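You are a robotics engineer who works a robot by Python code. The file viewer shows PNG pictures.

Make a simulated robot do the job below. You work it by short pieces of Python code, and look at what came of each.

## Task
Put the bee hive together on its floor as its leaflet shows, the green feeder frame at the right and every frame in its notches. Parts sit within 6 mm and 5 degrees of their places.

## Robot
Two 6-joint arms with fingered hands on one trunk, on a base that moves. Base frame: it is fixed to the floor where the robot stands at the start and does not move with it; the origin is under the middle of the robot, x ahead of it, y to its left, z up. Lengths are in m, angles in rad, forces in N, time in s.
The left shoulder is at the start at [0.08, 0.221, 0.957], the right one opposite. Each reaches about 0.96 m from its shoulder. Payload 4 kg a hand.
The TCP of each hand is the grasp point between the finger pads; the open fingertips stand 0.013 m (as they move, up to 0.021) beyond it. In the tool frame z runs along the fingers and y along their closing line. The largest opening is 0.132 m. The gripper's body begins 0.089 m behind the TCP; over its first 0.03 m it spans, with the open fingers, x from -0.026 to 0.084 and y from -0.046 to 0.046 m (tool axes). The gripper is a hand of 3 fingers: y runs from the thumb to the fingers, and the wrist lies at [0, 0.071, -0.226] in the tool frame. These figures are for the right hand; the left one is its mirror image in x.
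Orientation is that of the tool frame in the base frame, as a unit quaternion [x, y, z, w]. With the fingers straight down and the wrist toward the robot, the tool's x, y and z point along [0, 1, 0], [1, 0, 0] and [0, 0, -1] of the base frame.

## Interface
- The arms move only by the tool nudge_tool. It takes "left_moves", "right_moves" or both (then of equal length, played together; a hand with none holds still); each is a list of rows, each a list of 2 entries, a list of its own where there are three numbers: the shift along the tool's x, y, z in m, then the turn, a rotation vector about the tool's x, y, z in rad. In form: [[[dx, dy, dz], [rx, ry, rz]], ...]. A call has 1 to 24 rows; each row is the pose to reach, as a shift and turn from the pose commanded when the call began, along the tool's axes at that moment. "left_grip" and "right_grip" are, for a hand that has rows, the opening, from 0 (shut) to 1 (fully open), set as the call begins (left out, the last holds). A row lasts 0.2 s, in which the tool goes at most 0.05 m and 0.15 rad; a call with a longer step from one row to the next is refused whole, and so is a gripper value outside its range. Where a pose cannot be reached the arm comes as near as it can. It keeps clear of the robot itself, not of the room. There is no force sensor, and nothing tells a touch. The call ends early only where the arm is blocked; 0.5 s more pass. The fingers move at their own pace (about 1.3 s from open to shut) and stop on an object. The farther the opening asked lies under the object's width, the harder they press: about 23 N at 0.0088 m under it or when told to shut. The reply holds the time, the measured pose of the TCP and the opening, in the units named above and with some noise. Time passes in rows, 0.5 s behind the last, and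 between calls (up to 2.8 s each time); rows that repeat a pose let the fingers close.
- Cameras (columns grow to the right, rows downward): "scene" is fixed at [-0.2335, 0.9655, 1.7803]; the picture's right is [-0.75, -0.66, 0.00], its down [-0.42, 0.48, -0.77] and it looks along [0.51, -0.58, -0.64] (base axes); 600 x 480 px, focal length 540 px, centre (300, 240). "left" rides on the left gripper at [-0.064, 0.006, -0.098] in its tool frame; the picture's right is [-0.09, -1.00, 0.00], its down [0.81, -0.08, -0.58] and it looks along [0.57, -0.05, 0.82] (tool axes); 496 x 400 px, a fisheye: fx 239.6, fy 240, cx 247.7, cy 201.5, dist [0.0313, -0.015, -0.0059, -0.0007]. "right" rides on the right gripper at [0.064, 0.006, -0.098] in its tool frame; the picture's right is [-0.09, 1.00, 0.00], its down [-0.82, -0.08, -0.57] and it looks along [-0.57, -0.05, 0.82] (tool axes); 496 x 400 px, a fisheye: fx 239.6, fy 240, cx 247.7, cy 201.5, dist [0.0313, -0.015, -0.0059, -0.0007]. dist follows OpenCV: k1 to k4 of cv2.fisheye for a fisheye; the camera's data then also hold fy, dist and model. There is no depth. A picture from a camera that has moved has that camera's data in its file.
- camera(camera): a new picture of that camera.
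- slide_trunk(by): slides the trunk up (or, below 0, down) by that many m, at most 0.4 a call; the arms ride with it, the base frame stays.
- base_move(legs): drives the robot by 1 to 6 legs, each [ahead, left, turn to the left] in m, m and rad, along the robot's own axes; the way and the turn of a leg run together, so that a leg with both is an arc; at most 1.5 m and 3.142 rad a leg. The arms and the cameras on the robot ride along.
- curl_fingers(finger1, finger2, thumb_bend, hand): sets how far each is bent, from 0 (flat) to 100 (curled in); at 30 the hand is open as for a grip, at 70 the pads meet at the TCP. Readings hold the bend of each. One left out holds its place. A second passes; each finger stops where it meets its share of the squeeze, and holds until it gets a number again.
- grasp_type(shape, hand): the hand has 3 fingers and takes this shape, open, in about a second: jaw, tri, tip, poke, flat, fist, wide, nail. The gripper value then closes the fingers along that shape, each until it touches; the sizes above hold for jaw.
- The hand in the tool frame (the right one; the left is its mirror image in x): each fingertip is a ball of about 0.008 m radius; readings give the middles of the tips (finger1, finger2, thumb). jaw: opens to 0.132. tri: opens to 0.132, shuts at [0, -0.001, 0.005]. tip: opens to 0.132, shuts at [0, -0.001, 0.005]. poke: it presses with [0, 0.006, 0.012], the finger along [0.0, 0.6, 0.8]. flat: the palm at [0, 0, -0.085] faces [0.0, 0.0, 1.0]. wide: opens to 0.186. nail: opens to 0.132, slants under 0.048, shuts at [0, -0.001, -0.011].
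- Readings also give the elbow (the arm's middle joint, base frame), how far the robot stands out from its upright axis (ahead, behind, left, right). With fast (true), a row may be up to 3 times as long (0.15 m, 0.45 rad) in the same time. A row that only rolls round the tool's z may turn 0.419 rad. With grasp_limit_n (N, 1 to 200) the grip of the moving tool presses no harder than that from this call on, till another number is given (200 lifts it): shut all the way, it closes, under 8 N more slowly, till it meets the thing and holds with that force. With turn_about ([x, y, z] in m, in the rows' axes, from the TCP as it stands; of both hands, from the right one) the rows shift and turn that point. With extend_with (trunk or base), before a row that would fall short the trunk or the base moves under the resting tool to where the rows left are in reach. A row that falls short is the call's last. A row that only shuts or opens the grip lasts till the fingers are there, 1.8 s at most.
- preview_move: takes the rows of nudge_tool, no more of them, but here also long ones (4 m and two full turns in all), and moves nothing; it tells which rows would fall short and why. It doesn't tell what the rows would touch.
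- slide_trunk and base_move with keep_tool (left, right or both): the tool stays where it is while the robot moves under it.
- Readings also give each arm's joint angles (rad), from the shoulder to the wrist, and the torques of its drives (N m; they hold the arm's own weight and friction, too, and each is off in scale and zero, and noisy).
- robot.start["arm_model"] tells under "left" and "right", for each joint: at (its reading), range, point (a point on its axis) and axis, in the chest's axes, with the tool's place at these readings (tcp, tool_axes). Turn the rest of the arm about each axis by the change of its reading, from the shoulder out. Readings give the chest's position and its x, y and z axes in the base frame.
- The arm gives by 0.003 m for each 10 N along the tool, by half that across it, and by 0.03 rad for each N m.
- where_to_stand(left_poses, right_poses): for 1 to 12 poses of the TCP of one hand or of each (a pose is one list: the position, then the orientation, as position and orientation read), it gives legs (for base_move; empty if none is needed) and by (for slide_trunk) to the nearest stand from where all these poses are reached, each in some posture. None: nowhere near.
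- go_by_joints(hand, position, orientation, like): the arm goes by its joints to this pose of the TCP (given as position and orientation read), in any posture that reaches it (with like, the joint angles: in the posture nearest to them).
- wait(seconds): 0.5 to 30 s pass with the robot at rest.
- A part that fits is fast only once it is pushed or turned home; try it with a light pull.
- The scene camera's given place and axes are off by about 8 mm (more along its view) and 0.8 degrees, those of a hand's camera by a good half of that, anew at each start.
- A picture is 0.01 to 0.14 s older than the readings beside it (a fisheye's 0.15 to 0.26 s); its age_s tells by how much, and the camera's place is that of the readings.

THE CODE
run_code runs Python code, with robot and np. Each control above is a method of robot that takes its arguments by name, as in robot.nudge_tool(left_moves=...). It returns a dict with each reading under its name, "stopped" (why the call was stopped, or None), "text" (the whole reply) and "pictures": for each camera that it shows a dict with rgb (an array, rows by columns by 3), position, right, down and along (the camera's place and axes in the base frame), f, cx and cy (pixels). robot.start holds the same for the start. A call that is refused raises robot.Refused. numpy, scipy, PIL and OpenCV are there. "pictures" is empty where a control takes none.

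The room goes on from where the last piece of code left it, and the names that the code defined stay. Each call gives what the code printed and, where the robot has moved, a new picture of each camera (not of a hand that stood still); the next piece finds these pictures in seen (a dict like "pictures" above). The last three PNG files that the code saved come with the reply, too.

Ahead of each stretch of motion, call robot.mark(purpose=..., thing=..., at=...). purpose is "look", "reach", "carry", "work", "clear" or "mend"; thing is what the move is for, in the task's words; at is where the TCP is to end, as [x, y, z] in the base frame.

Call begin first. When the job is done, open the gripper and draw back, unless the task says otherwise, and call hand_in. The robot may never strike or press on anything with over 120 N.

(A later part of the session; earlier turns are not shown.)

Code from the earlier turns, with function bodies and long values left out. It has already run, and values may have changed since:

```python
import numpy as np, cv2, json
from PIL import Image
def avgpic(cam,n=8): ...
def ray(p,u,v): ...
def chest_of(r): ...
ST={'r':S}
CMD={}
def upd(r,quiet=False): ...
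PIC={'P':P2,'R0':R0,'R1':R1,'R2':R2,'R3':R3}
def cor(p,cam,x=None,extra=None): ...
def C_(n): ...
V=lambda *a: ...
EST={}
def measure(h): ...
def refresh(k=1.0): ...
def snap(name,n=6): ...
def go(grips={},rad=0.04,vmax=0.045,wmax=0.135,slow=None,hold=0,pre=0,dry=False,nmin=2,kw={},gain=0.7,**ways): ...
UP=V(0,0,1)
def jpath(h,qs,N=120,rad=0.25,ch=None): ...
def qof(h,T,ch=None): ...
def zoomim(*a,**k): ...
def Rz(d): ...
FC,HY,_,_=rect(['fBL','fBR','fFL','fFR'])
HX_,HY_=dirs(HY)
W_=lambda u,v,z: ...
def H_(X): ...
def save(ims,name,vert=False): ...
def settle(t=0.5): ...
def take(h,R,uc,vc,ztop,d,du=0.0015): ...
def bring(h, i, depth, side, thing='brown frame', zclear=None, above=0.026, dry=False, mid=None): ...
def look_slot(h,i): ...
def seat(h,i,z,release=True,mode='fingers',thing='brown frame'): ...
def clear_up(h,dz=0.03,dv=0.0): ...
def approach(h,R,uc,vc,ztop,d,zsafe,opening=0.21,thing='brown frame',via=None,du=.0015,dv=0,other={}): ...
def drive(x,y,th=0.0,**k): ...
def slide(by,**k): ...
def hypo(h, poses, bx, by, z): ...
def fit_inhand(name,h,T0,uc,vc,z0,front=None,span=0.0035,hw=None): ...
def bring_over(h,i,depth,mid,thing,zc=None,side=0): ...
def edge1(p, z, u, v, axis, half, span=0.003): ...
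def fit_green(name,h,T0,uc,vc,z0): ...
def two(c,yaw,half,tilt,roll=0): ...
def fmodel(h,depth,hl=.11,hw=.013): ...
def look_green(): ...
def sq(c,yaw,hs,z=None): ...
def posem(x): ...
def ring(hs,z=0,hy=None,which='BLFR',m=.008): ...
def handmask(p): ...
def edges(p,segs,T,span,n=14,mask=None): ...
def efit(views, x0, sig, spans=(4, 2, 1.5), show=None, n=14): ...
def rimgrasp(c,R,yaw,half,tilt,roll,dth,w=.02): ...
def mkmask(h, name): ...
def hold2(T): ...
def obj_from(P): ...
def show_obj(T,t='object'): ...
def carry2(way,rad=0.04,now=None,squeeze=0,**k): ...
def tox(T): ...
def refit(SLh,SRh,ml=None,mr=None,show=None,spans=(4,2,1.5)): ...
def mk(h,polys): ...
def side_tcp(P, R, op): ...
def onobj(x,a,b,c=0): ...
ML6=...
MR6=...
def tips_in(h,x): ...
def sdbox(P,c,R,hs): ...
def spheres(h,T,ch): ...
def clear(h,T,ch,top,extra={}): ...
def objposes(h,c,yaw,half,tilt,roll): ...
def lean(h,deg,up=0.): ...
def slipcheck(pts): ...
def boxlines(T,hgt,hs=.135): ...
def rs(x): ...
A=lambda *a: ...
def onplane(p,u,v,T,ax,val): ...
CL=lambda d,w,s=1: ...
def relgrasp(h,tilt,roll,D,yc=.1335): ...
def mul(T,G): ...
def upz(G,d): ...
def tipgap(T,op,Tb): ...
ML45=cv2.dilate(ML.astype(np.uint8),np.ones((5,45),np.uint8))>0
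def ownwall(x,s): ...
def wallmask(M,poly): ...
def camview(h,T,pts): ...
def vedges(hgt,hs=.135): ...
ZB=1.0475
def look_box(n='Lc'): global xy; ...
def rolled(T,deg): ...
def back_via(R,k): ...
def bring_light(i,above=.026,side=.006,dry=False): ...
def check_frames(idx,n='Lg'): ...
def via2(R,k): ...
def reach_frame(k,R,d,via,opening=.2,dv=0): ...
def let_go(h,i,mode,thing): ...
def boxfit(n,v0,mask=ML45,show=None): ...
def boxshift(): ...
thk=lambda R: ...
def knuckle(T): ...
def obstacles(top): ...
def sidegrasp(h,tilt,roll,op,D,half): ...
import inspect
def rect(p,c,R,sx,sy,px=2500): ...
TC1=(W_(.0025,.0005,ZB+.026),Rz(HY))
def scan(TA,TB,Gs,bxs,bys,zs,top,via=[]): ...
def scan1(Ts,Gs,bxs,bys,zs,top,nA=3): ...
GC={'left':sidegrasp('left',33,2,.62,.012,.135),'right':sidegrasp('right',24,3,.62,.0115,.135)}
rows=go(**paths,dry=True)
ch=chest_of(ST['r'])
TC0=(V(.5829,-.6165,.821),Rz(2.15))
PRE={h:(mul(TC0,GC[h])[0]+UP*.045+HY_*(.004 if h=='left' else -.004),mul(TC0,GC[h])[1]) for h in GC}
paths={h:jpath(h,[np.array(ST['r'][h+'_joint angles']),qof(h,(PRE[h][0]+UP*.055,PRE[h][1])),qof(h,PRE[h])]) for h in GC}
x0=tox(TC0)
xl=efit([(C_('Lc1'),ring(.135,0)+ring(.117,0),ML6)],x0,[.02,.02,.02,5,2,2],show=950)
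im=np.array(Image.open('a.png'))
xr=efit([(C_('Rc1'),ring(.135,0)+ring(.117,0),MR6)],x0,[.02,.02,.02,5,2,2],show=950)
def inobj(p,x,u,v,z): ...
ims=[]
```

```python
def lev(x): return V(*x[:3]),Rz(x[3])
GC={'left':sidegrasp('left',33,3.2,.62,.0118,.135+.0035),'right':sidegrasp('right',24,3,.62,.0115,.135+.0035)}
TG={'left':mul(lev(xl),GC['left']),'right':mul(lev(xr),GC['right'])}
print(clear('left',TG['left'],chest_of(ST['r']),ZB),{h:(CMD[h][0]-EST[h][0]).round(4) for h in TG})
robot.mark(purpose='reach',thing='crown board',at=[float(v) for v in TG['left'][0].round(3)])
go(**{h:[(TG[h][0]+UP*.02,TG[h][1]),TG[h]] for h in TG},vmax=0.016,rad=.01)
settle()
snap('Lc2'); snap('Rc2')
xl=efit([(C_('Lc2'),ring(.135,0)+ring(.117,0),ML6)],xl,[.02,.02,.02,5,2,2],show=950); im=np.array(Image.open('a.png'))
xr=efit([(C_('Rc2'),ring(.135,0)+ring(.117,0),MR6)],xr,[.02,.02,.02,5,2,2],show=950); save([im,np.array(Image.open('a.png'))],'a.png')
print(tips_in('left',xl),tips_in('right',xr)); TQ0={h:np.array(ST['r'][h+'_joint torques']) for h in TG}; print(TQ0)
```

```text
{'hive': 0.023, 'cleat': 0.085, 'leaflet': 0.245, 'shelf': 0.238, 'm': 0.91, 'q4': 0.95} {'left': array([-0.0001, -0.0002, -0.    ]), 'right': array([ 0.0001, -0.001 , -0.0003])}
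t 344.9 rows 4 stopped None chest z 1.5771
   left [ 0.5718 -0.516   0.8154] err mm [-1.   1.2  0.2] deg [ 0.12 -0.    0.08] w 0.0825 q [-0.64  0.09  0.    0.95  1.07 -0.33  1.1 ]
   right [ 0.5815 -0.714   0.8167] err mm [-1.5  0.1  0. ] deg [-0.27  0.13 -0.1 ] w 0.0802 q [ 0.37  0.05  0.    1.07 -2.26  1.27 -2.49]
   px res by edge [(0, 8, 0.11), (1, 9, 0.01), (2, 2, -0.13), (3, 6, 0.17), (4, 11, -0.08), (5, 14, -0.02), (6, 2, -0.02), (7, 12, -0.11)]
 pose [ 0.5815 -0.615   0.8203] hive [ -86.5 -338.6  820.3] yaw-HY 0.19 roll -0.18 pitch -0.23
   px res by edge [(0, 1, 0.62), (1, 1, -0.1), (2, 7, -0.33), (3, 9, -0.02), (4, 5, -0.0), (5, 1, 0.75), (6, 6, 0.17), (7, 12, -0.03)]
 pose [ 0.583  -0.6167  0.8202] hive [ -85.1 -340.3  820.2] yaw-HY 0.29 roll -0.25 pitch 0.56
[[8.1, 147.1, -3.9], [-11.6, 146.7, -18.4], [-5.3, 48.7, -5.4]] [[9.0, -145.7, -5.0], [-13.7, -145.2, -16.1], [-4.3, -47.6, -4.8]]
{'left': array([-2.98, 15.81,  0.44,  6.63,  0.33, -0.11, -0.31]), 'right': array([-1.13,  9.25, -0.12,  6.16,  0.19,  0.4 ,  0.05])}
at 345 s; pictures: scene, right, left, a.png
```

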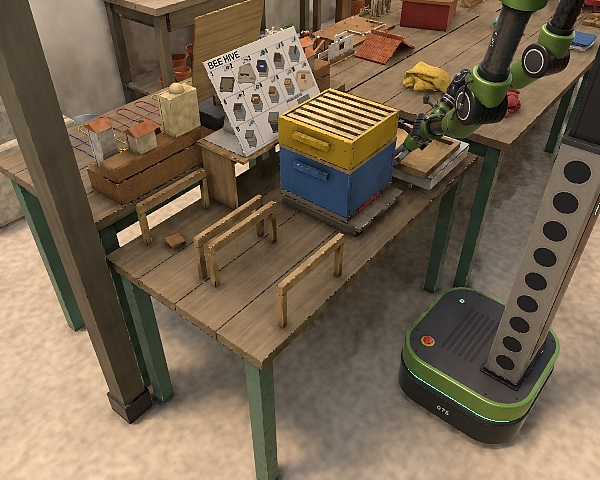

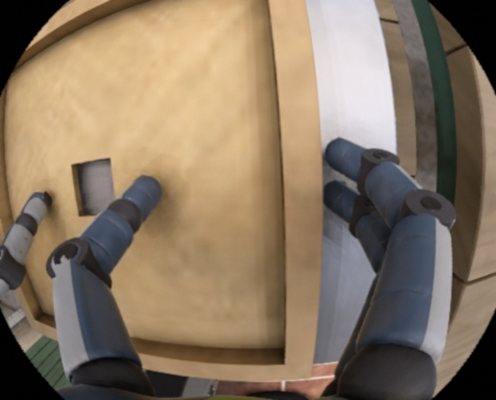

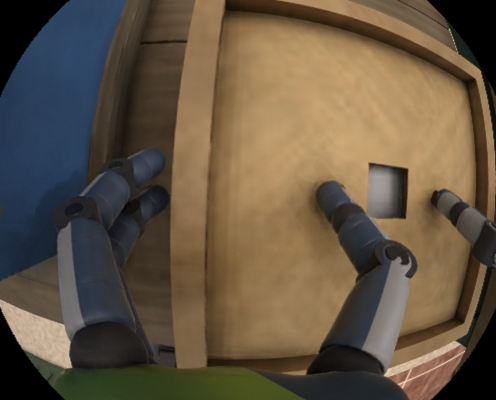

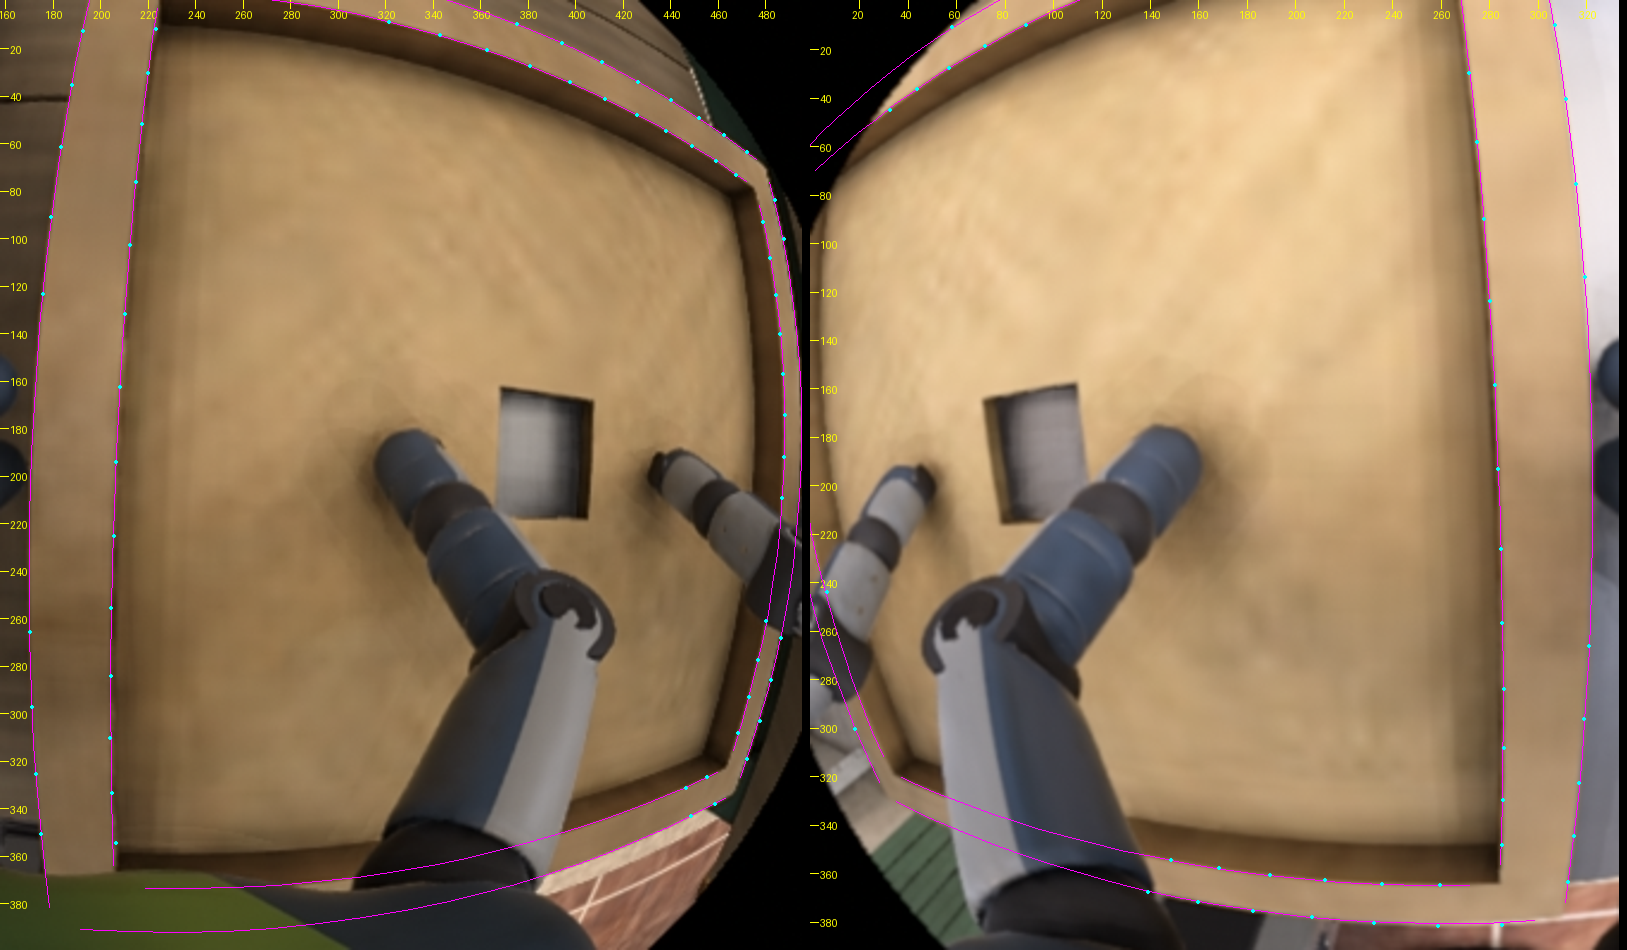

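```python
robot.mark(purpose='reach',thing='crown board',at=[float(v) for v in (CMD['left'][0]-HY_*.0105).round(3)])
go(left=[(CMD['left'][0]-HY_*(.0039+.0065)-UP*.001+HX_*.0015,CMD['left'][1])],right=[(CMD['right'][0]+HY_*(.0025+.0065)-UP*.0007+HX_*.002,CMD['right'][1])],vmax=0.005,nmin=3,gain=0)
print({h:(np.array(ST['r'][h+'_joint torques'])-TQ0[h]).round(2) for h in TG},ST['r']['left_fingertips'],ST['r']['right_fingertips'])
snap('Lc3'); snap('Rc3')
xl=efit([(C_('Lc3'),ring(.135,0)+ring(.117,0),ML6)],xl,[.02,.02,.02,5,2,2])
xr=efit([(C_('Rc3'),ring(.135,0)+ring(.117,0),MR6)],xr,[.02,.02,.02,5,2,2])
print(tips_in('left',xl),tips_in('right',xr))
```

```text
t 346.6 rows 3 stopped None chest z 1.5773
   left [ 0.5735 -0.5253  0.8155] err mm [-0.4  1.3  1.1] deg [-0.02  0.03  0.02] w 0.0836 q [-0.66  0.11  0.    0.92  1.09 -0.31  1.1 ]
   right [ 0.5837 -0.7068  0.816 ] err mm [ 0.3 -1.9 -0. ] deg [-0.19  0.1  -0.28] w 0.0835 q [ 0.35  0.05  0.    1.07 -2.25  1.25 -2.48]
{'left': array([-1.95,  1.67, -0.19, -0.55,  0.35, -0.39, -0.14]), 'right': array([-1.33, -1.38, -0.12, -0.37,  0.55,  0.57, -0.05])} [[-0.0116, 0.051, 0.005], [0.012, 0.0515, 0.0056], [0.0, -0.0495, 0.0042]] [[0.0121, 0.0518, 0.0051], [-0.0123, 0.0521, 0.0043], [0.0004, -0.0495, 0.0038]]
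   px res by edge [(0, 8, 0.09), (1, 9, 0.02), (2, 2, -0.23), (3, 9, 0.6), (4, 11, -0.01), (5, 12, -0.02), (6, 1, 0.03), (7, 12, -0.11)]
 pose [ 0.5811 -0.6155  0.8206] hive [ -86.9 -339.1  820.6] yaw-HY 0.13 roll -0.20 pitch -0.20
   px res by edge [(0, 1, 0.91), (1, 1, -0.14), (2, 7, -0.16), (3, 9, 0.17), (4, 5, -0.05), (6, 7, 0.13), (7, 13, -0.07)]
 pose [ 0.5831 -0.6169  0.8204] hive [ -85.  -340.6  820.4] yaw-HY 0.21 roll -0.14 pitch 0.51
[[9.4, 141.0, -4.9], [-10.1, 141.5, -18.2], [-3.6, 40.7, -6.2]] [[11.4, -141.4, -6.5], [-11.2, -141.7, -15.8], [-1.6, -40.2, -5.8]]
at 347 s; pictures: scene, right, left
```

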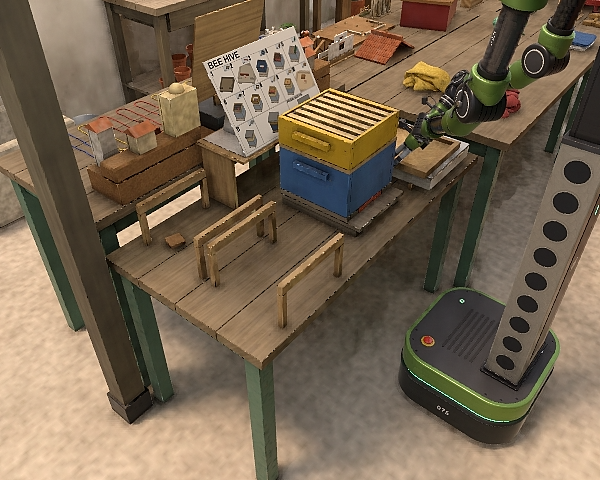

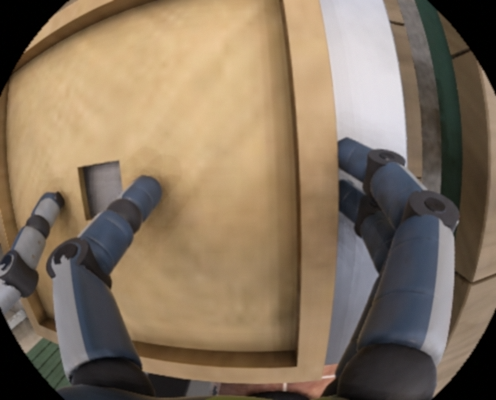

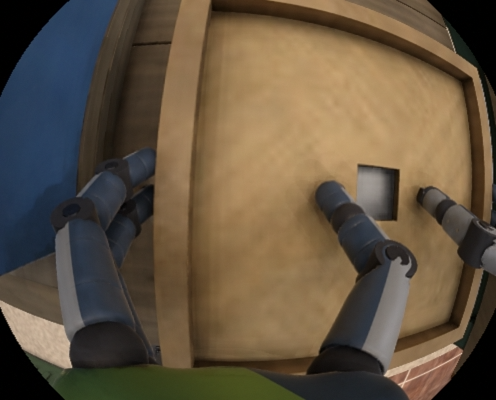

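```python
xm=(xl+xr)/2; xm[4:]=0
hold2({'left':lev(xl),'right':lev(xr)})
T0=obj_from(CMD); show_obj(T0)
robot.mark(purpose='carry',thing='crown board',at=[float(v) for v in mul(TC1,GC['left'])[0].round(3)])
w={h:[(CMD[h][0]+HY_*s*.003,CMD[h][1]),(CMD[h][0]+HY_*s*.003+UP*.025,CMD[h][1])] for h,s in (('left',-1),('right',1))}
go(**w,rad=.001,vmax=0.008,slow=lambda h,i,p:.003 if i<13 else .01,gain=0)
print({h:(np.array(ST['r'][h+'_joint torques'])-TQ0[h]).round(2) for h in TG},ST['r']['left_fingertips'],ST['r']['right_fingertips'])
CSEG=ring(.135,0)+ring(.117,0)
xl,xr=refit(CSEG,CSEG,ML6,MR6,show=950)
print(tips_in('left',xl),tips_in('right',xr))
```

```text
object [ 0.5822 -0.6158  0.82  ] hive [ -85.8 -339.5  820. ] yaw-HY 0.61 roll -0.30 pitch -0.07
t 348.1 rows 4 stopped None chest z 1.5768
   left [ 0.5736 -0.5249  0.8376] err mm [-0.4  4.7 -1.8] deg [0.   0.22 0.11] w 0.0739 q [-0.66  0.06  0.    1.07  0.85 -0.37  1.35]
   right [ 0.5865 -0.7054  0.8399] err mm [ 3.2 -3.4 -1.2] deg [-0.21 -0.04 -0.27] w 0.082 q [ 0.35  0.01  0.    1.2  -2.27  1.3  -2.41]
{'left': array([-5.44,  7.5 , -0.43,  4.79,  0.79, -0.16, -0.27]), 'right': array([-2.72, -4.18, -0.2 , -0.49,  1.54,  1.87, -0.09])} [[-0.0125, 0.0527, 0.0047], [0.0113, 0.0518, 0.0048], [0.0006, -0.0386, 0.0043]] [[0.012, 0.0501, 0.0052], [-0.0115, 0.0518, 0.0052], [0.0004, -0.0495, 0.0038]]
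   px res by edge [(0, 7, 0.0), (1, 5, 0.08), (2, 2, -1.14), (3, 10, 0.18), (4, 11, 0.01), (5, 7, 0.04), (6, 1, -0.69), (7, 13, -0.33)]
 pose [ 0.5805 -0.6143  0.8431] hive [ -87.5 -337.8  843.1] yaw-HY 1.44 roll 0.40 pitch -0.22
   px res by edge [(0, 1, 0.44), (2, 7, -0.21), (3, 9, 0.01), (4, 6, -0.03), (5, 2, -0.14), (6, 7, 0.17), (7, 13, -0.09)]
 pose [ 0.5844 -0.6143  0.8429] hive [ -83.6 -338.   842.9] yaw-HY 0.70 roll -0.67 pitch 0.18
[[13.9, 141.6, -6.1], [-6.1, 141.1, -18.9], [-1.8, 50.8, -8.1]] [[11.5, -140.9, -6.5], [-9.9, -142.3, -16.2], [-0.5, -41.4, -4.9]]
at 348 s; pictures: scene, right, left, a.png
```

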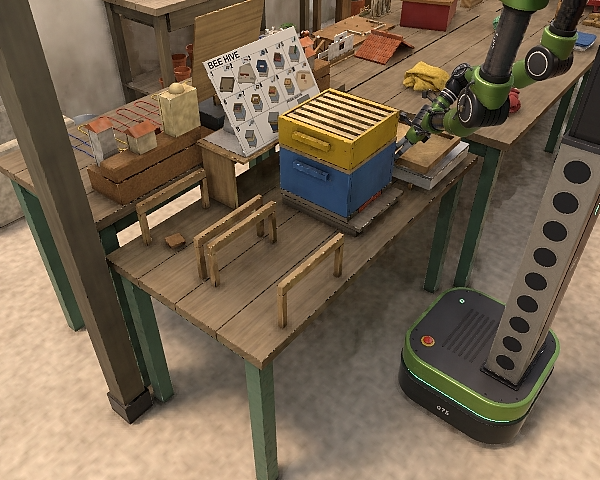

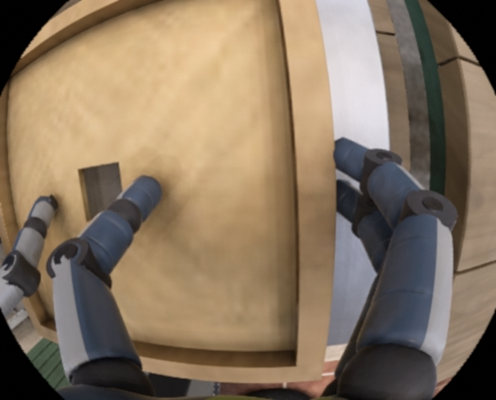

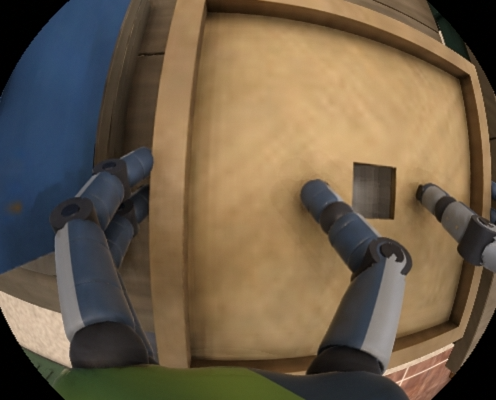

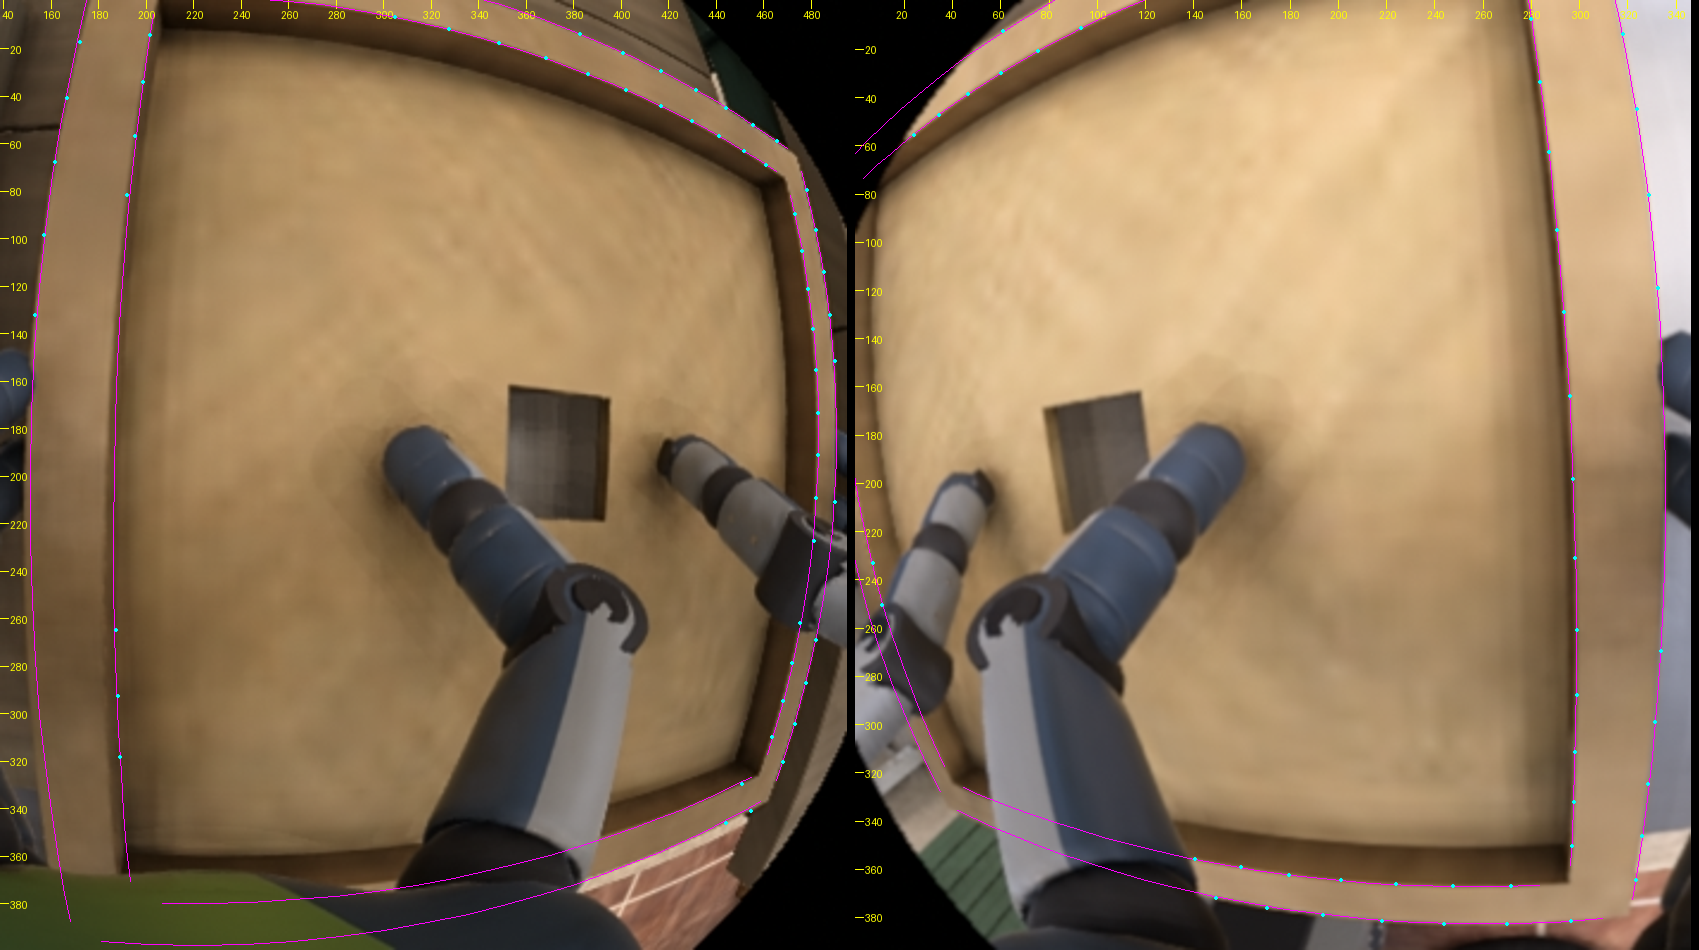

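```python
r=robot.camera(camera='left'); print({k:r[k] for k in r if k in('time','left_fingertips','right_fingertips','left_width','right_width','left_position','right_position','left_bend','right_bend','left_joint torques','right_joint torques')})
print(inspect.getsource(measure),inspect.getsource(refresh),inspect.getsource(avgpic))
refresh(0.0)
snap('Lx'); snap('Rx')
xl=efit([(C_('Lx'),CSEG,ML45&ML6 if ML6.dtype==bool and ML6.mean()>.5 else ML45|ML6)],[.5815,-.6143,.843,2.4,0,0],[.02,.02,.02,5,5,5],spans=(7,4,2,1.5),show=950); im=np.array(Image.open('a.png'))
xr=efit([(C_('Rx'),CSEG,MR6)],xr,[.02,.02,.02,5,5,5],spans=(4,2,1.5),show=950); save([im,np.array(Image.open('a.png'))],'a.png')
print(tips_in('left',xl),tips_in('right',xr))
```

```text
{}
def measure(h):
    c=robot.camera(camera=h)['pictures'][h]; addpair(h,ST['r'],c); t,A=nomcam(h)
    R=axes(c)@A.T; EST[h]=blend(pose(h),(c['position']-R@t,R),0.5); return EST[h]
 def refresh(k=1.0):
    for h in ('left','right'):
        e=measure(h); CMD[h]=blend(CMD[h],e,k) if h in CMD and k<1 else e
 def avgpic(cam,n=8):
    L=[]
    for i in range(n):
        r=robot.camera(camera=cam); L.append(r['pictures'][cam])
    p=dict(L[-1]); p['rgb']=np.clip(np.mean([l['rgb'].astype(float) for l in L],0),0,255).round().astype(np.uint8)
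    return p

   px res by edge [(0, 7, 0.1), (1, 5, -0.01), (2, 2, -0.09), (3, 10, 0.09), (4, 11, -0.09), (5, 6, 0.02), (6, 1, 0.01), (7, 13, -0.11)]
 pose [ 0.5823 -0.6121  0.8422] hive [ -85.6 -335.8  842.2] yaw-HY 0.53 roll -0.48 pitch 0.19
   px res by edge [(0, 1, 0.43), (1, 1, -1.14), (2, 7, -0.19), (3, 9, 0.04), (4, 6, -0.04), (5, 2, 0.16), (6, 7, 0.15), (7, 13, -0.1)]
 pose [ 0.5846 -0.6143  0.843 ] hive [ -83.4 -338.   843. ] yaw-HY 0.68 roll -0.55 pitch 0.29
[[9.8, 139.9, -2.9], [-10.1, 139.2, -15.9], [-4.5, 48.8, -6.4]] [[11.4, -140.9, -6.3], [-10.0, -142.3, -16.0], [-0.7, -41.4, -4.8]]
at 348 s; pictures: a.png
```

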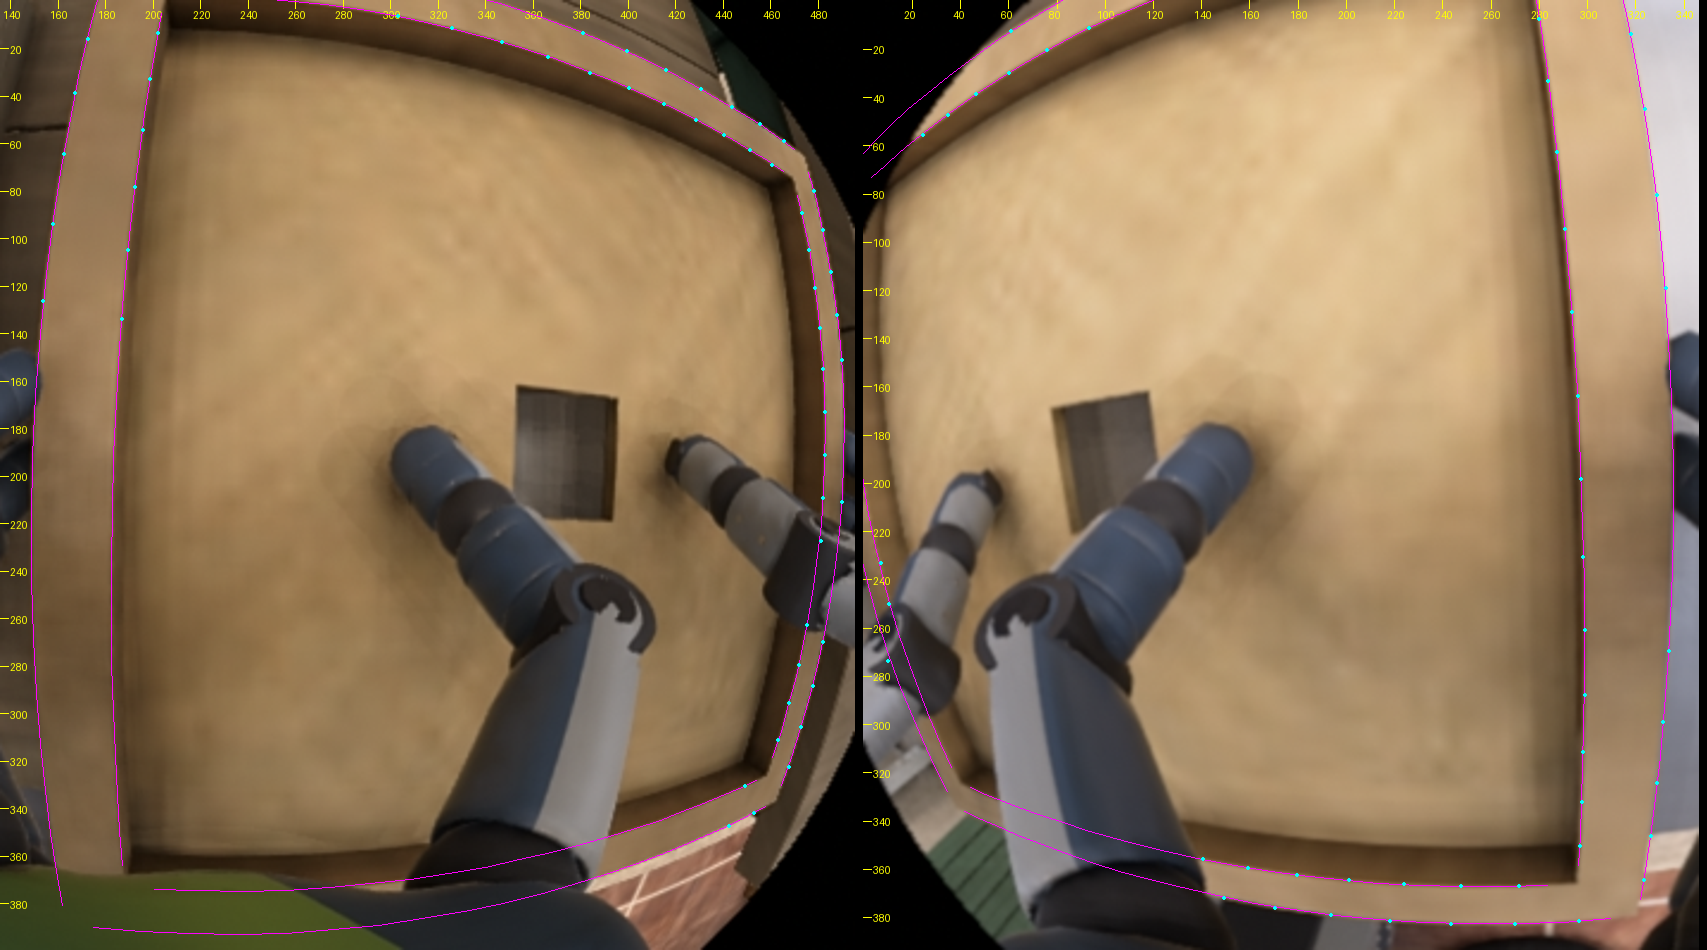

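```python
def hold_look(t=0.5):
    r=upd(robot.wait(seconds=t),True)
    for h in ('left','right'): measure(h); print(h,r[h+'_position'],r[h+'_width'],r[h+'_bend'],r[h+'_fingertips'],r[h+'_joint torques'])
hold_look()
snap('Lx'); snap('Rx')
xl=efit([(C_('Lx'),CSEG,ML45&ML6 if ML6.dtype==bool and ML6.mean()>.5 else ML45|ML6)],xl,[.02,.02,.02,5,5,5],spans=(7,4,2,1.5),show=950); im=np.array(Image.open('a.png'))
xr=efit([(C_('Rx'),CSEG,MR6)],xr,[.02,.02,.02,5,5,5],spans=(4,2,1.5),show=950); save([im,np.array(Image.open('a.png'))],'a.png')
print(tips_in('left',xl),tips_in('right',xr))
```

```text
left [0.5737, -0.5253, 0.8373] 0.0832 [41.0, 41.0, 48.0] [[-0.012, 0.0561, 0.0042], [0.0125, 0.0548, 0.0044], [0.0002, -0.0469, 0.0037]] [-7.41, 22.91, -0.42, 10.26, 0.88, -0.1, -0.49]
right [0.5851, -0.705, 0.8405] 0.0805 [45.0, 45.0, 46.0] [[0.0119, 0.0478, 0.0054], [-0.012, 0.0492, 0.0052], [0.0004, -0.0495, 0.0038]] [-3.94, 6.75, -0.21, 5.4, 1.45, 1.65, -0.05]
   px res by edge [(0, 7, 0.1), (1, 5, -0.02), (2, 2, -0.14), (3, 10, 0.1), (4, 10, -0.03), (5, 6, 0.02), (6, 1, 0.05), (7, 12, -0.09)]
 pose [ 0.5825 -0.612   0.8431] hive [ -85.5 -335.7  843.1] yaw-HY 0.63 roll -0.56 pitch -0.10
   px res by edge [(0, 1, 0.66), (1, 1, -0.08), (2, 7, -0.19), (3, 9, 0.02), (4, 6, -0.01), (5, 3, 0.1), (6, 7, 0.07), (7, 13, -0.0)]
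 pose [ 0.5837 -0.6128  0.8431] hive [ -84.3 -336.5  843.1] yaw-HY 0.65 roll -0.89 pitch 0.37
[[9.5, 142.1, -3.3], [-11.1, 141.0, -16.6], [-4.6, 39.3, -5.8]] [[11.3, -140.3, -6.9], [-10.6, -141.3, -16.6], [-0.8, -43.1, -4.7]]
at 349 s; pictures: scene, left, a.png
```

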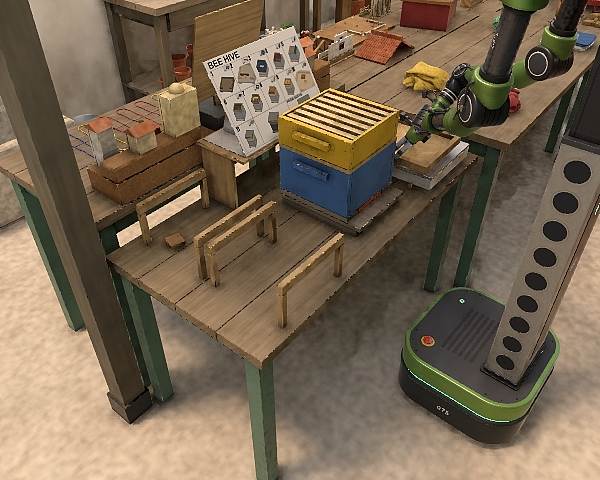

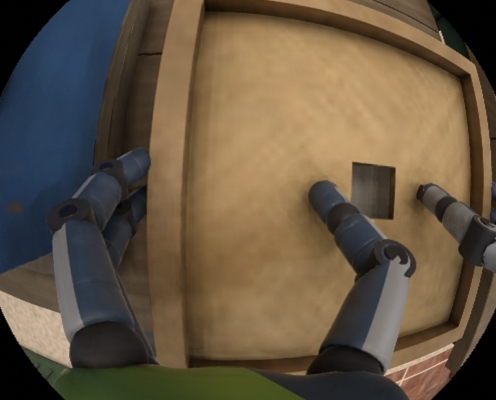

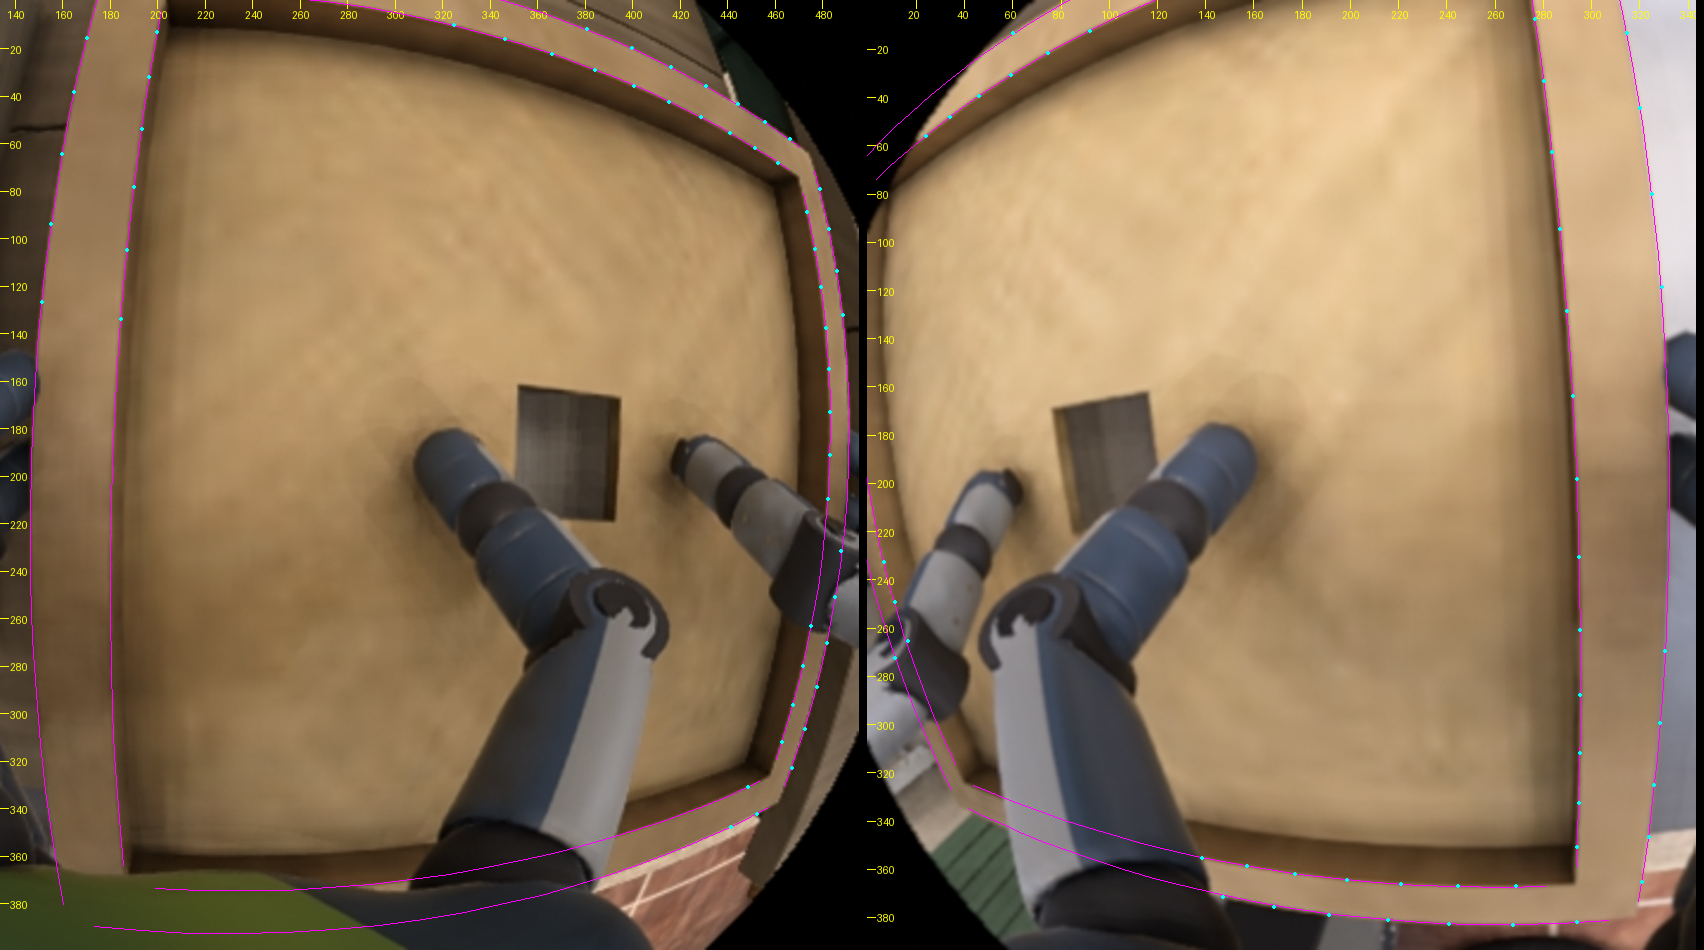

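```python
hold_look(1.0)
snap('Lx'); snap('Rx')
MLc=ML45&ML6 if ML6.mean()>.5 else ML45|ML6
xl=efit([(C_('Lx'),CSEG,MLc)],xl,[.02,.02,.02,5,5,5],spans=(7,4,2,1.5))
xr=efit([(C_('Rx'),CSEG,MR6)],xr,[.02,.02,.02,5,5,5],spans=(4,2,1.5))
print(tips_in('left',xl),tips_in('right',xr))
```

```text
left [0.5726, -0.5247, 0.837] 0.0856 [44.0, 44.0, 44.0] [[-0.0123, 0.0519, 0.0044], [0.0128, 0.0511, 0.0053], [0.0005, -0.0508, 0.0038]] [-8.9, 24.58, 0.48, 11.8, 1.19, -0.26, -0.49]
right [0.585, -0.7061, 0.8412] 0.0828 [45.0, 44.0, 46.0] [[0.0111, 0.0506, 0.0062], [-0.0114, 0.0502, 0.0054], [0.0004, -0.0495, 0.0038]] [-4.65, 5.17, -0.25, 5.11, 1.94, 2.33, -0.12]
   px res by edge [(0, 8, 0.11), (1, 5, 0.0), (2, 2, -0.12), (3, 10, 0.1), (4, 11, -0.07), (5, 6, 0.0), (6, 2, 0.03), (7, 12, -0.09)]
 pose [ 0.5815 -0.6123  0.8421] hive [ -86.4 -335.9  842.1] yaw-HY 0.60 roll -0.60 pitch 0.78
   px res by edge [(0, 2, 0.61), (1, 1, -0.88), (2, 7, -0.14), (3, 9, 0.01), (4, 6, -0.05), (5, 2, 0.16), (6, 7, 0.09), (7, 13, -0.07)]
 pose [ 0.5836 -0.6146  0.8428] hive [ -84.4 -338.2  842.8] yaw-HY 0.75 roll -0.83 pitch 1.33
[[9.5, 139.8, -2.7], [-10.9, 139.2, -17.3], [-5.1, 37.4, -6.0]] [[10.7, -142.2, -7.2], [-10.0, -141.5, -16.0], [-0.8, -42.2, -4.3]]
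at 350 s; pictures: scene
```

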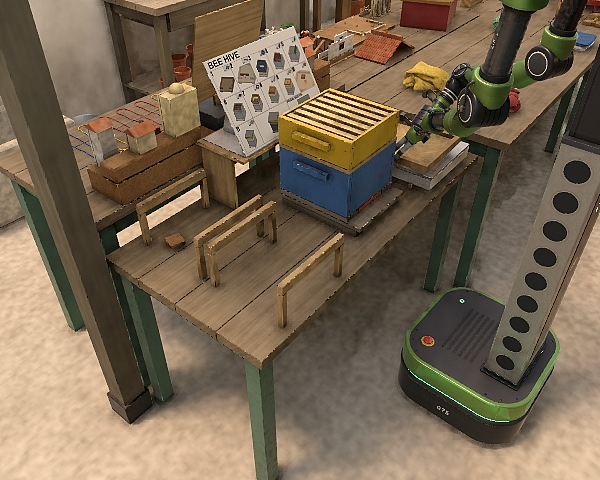

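```python
hold2({'left':posem(xl),'right':posem(xr)})
Te=obj_from(EST); Tc=obj_from(CMD); show_obj(Te,'est'); show_obj(Tc,'cmd')
TH=.027; TC1=(W_(.003,.0007,ZB+TH),Rz(HY))
now=(Te[0]*.5+Tc[0]*.5,Te[1])
way=[(V(now[0][0]+.02,now[0][1],1.115),HY),(TC1[0]+UP*.04-HY_*.02,HY),(TC1[0]+UP*.016,HY)]
rows=carry2(way,rad=.07,now=now,vmax=0.034,gain=0,dry=True)
ch=chest_of(ST['r'])
for i in range(len(rows['left'])):
    T=obj_from({h:rows[h][i] for h in rows}); print(i,(H_(T[0])*1000).round(0),'gap to box side %.0f, bottom over rim %.0f'%(-(H_(T[0])[1]+.27)*1000,(T[0][2]-TH-ZB)*1000),clear('left',rows['left'][i],ch,ZB))
```

```text
est [ 0.5827 -0.6134  0.8426] hive [ -85.3 -337.   842.6] yaw-HY 1.28 roll -0.96 pitch 1.06
   cmd [ 0.5823 -0.6138  0.8441] hive [ -85.7 -337.5  844.1] yaw-HY 0.37 roll -0.40 pitch 0.98
 check left min margin 0.42 at 18/20 lowest elbow [ 0.1748 -0.2324  1.2006]
 check right min margin 0.24 at 19/20 lowest elbow [ 0.1783 -0.6753  1.1997]
rows 20 every row is in reach
0 [ -85. -338.  858.] gap to box side 68, bottom over rim -217 {'hive': 0.026, 'cleat': 0.079, 'leaflet': 0.248, 'shelf': 0.241, 'm': 1.1, 'q4': 1.13}
1 [ -83. -338.  882.] gap to box side 68, bottom over rim -192 {'hive': 0.025, 'cleat': 0.075, 'leaflet': 0.25, 'shelf': 0.243, 'm': 1.17, 'q4': 1.25}
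2 [ -81. -338.  914.] gap to box side 68, bottom over rim -160 {'hive': 0.035, 'cleat': 0.075, 'leaflet': 0.256, 'shelf': 0.25, 'm': 1.14, 'q4': 1.38}
3 [ -78. -338.  947.] gap to box side 68, bottom over rim -128 {'hive': 0.053, 'cleat': 0.083, 'leaflet': 0.265, 'shelf': 0.26, 'm': 1.07, 'q4': 1.5}
4 [ -76. -338.  979.] gap to box side 68, bottom over rim -95 {'hive': 0.066, 'cleat': 0.089, 'leaflet': 0.278, 'shelf': 0.273, 'm': 0.96, 'q4': 1.6}
5 [ -73. -338. 1012.] gap to box side 68, bottom over rim -63 {'hive': 0.081, 'cleat': 0.103, 'leaflet': 0.294, 'shelf': 0.29, 'm': 0.87, 'q4': 1.7}
6 [ -71. -338. 1045.] gap to box side 68, bottom over rim -30 {'hive': 0.098, 'cleat': 0.122, 'leaflet': 0.309, 'shelf': 0.308, 'm': 0.78, 'q4': 1.79}
7 [ -68. -334. 1077.] gap to box side 64, bottom over rim 2 {'hive': 0.117, 'cleat': 0.142, 'leaflet': 0.323, 'shelf': 0.327, 'm': 0.7, 'q4': 1.87}
8 [ -62. -316. 1103.] gap to box side 46, bottom over rim 28 {'hive': 0.128, 'cleat': 0.154, 'leaflet': 0.33, 'shelf': 0.34, 'm': 0.62, 'q4': 1.95}
9 [ -55. -287. 1114.] gap to box side 17, bottom over rim 40 {'hive': 0.125, 'cleat': 0.153, 'leaflet': 0.328, 'shelf': 0.341, 'm': 0.56, 'q4': 2.0}
10 [ -48. -255. 1116.] gap to box side -15, bottom over rim 41 {'hive': 0.118, 'cleat': 0.147, 'leaflet': 0.322, 'shelf': 0.336, 'm': 0.54, 'q4': 2.03}
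11 [ -41. -222. 1116.] gap to box side -48, bottom over rim 41 {'hive': 0.115, 'cleat': 0.145, 'leaflet': 0.316, 'shelf': 0.331, 'm': 0.52, 'q4': 2.05}
12 [ -34. -190. 1115.] gap to box side -80, bottom over rim 41 {'hive': 0.115, 'cleat': 0.144, 'leaflet': 0.31, 'shelf': 0.326, 'm': 0.51, 'q4': 2.05}
13 [ -27. -158. 1115.] gap to box side -112, bottom over rim 41 {'hive': 0.115, 'cleat': 0.142, 'leaflet': 0.304, 'shelf': 0.321, 'm': 0.51, 'q4': 2.05}
14 [ -20. -126. 1115.] gap to box side -144, bottom over rim 41 {'hive': 0.115, 'cleat': 0.141, 'leaflet': 0.298, 'shelf': 0.316, 'm': 0.52, 'q4': 2.04}
15 [ -13.  -94. 1115.] gap to box side -176, bottom over rim 41 {'hive': 0.115, 'cleat': 0.14, 'leaflet': 0.293, 'shelf': 0.311, 'm': 0.54, 'q4': 2.02}
16 [  -6.  -62. 1115.] gap to box side -208, bottom over rim 41 {'hive': 0.115, 'cleat': 0.14, 'leaflet': 0.287, 'shelf': 0.307, 'm': 0.48, 'q4': 2.0}
17 [   0.  -30. 1113.] gap to box side -240, bottom over rim 38 {'hive': 0.112, 'cleat': 0.137, 'leaflet': 0.28, 'shelf': 0.3, 'm': 0.43, 'q4': 1.96}
18 [   3.   -9. 1101.] gap to box side -261, bottom over rim 27 {'hive': 0.1, 'cleat': 0.125, 'leaflet': 0.271, 'shelf': 0.29, 'm': 0.42, 'q4': 1.91}
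19 [   3.    0. 1091.] gap to box side -270, bottom over rim 17 {'hive': 0.091, 'cleat': 0.115, 'leaflet': 0.266, 'shelf': 0.282, 'm': 0.42, 'q4': 1.88}
at 350 s; pictures: scene
```

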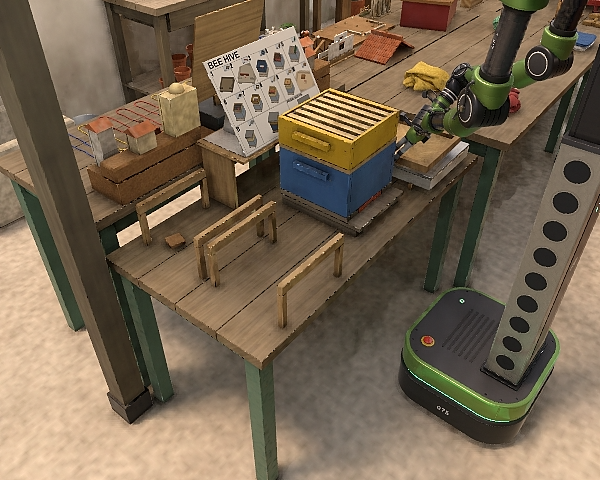

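```python
xm=(xl+xr)/2; now=posem(xm)
way=[(V(now[0][0]+.012,now[0][1],1.112),HY),(TC1[0]+UP*.036-HY_*.02,HY),(TC1[0]+UP*.016,HY)]
carry2(way,rad=.06,now=now,vmax=0.034,gain=0)
hold_look()
snap('Lx'); snap('Rx'); x0=np.r_[TC1[0]+UP*.016,HY,0,0]
xl=efit([(C_('Lx'),CSEG,MLc)],x0,[.02,.02,.02,5,5,5],spans=(8,4,2,1.5),show=950); im=np.array(Image.open('a.png'))
xr=efit([(C_('Rx'),CSEG,MR6)],x0,[.02,.02,.02,5,5,5],spans=(8,4,2,1.5),show=950); save([im,np.array(Image.open('a.png'))],'a.png')
print(tips_in('left',xl),tips_in('right',xr))
```

```text
t 354.3 rows 20 stopped None chest z 1.5771
   left [ 0.6522 -0.1826  1.0887] err mm [0.1 6.3 0.3] deg [-0.15  0.01  0.43] w 0.082 q [ 0.33  0.    0.    1.89  0.88 -1.58  1.18]
   right [ 0.6602 -0.3676  1.0873] err mm [ 0.8 -6.2 -0.6] deg [-0.42  0.35 -0.19] w 0.0813 q [-0.5   0.22  0.    1.67 -2.62  1.21 -1.27]
   object [ 0.6598 -0.2733  1.0919] hive [   3.2    0.3 1091.9] yaw-HY -0.27 roll 0.61 pitch 0.13
left [0.6509, -0.1816, 1.0878] 0.0826 [45.0, 45.0, 45.0] [[-0.0116, 0.0485, 0.0045], [0.0117, 0.0496, 0.0051], [-0.001, -0.0501, 0.0042]] [-15.01, 13.61, 0.28, 7.99, 4.82, -0.96, -0.54]
right [0.6605, -0.3673, 1.0871] 0.0809 [45.0, 45.0, 46.0] [[0.0122, 0.0495, 0.005], [-0.0121, 0.0487, 0.0052], [0.0004, -0.0495, 0.0038]] [-7.41, 21.31, -0.09, 9.16, 3.16, -1.94, -0.11]
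   px res by edge [(0, 7, 0.09), (1, 5, -0.02), (3, 8, 0.01), (4, 11, -0.0), (5, 6, 0.05), (6, 1, -0.05), (7, 13, 0.01)]
 pose [ 0.6589 -0.2736  1.0915] hive [   2.3   -0.  1091.5] yaw-HY -0.23 roll 0.61 pitch -0.71
   px res by edge [(1, 2, -0.14), (2, 7, -0.07), (3, 9, 0.19), (4, 5, -0.02), (5, 2, 0.14), (6, 7, 0.03), (7, 13, -0.1)]
 pose [ 0.6611 -0.2751  1.0913] hive [   4.4   -1.6 1091.3] yaw-HY -0.25 roll 0.34 pitch 0.43
[[9.4, 139.8, -3.4], [-9.7, 140.8, -16.7], [-2.3, 41.3, -4.7]] [[10.4, -141.3, -5.3], [-11.5, -140.4, -15.7], [-2.4, -42.4, -5.0]]
at 355 s; pictures: scene, right, left, a.png
```

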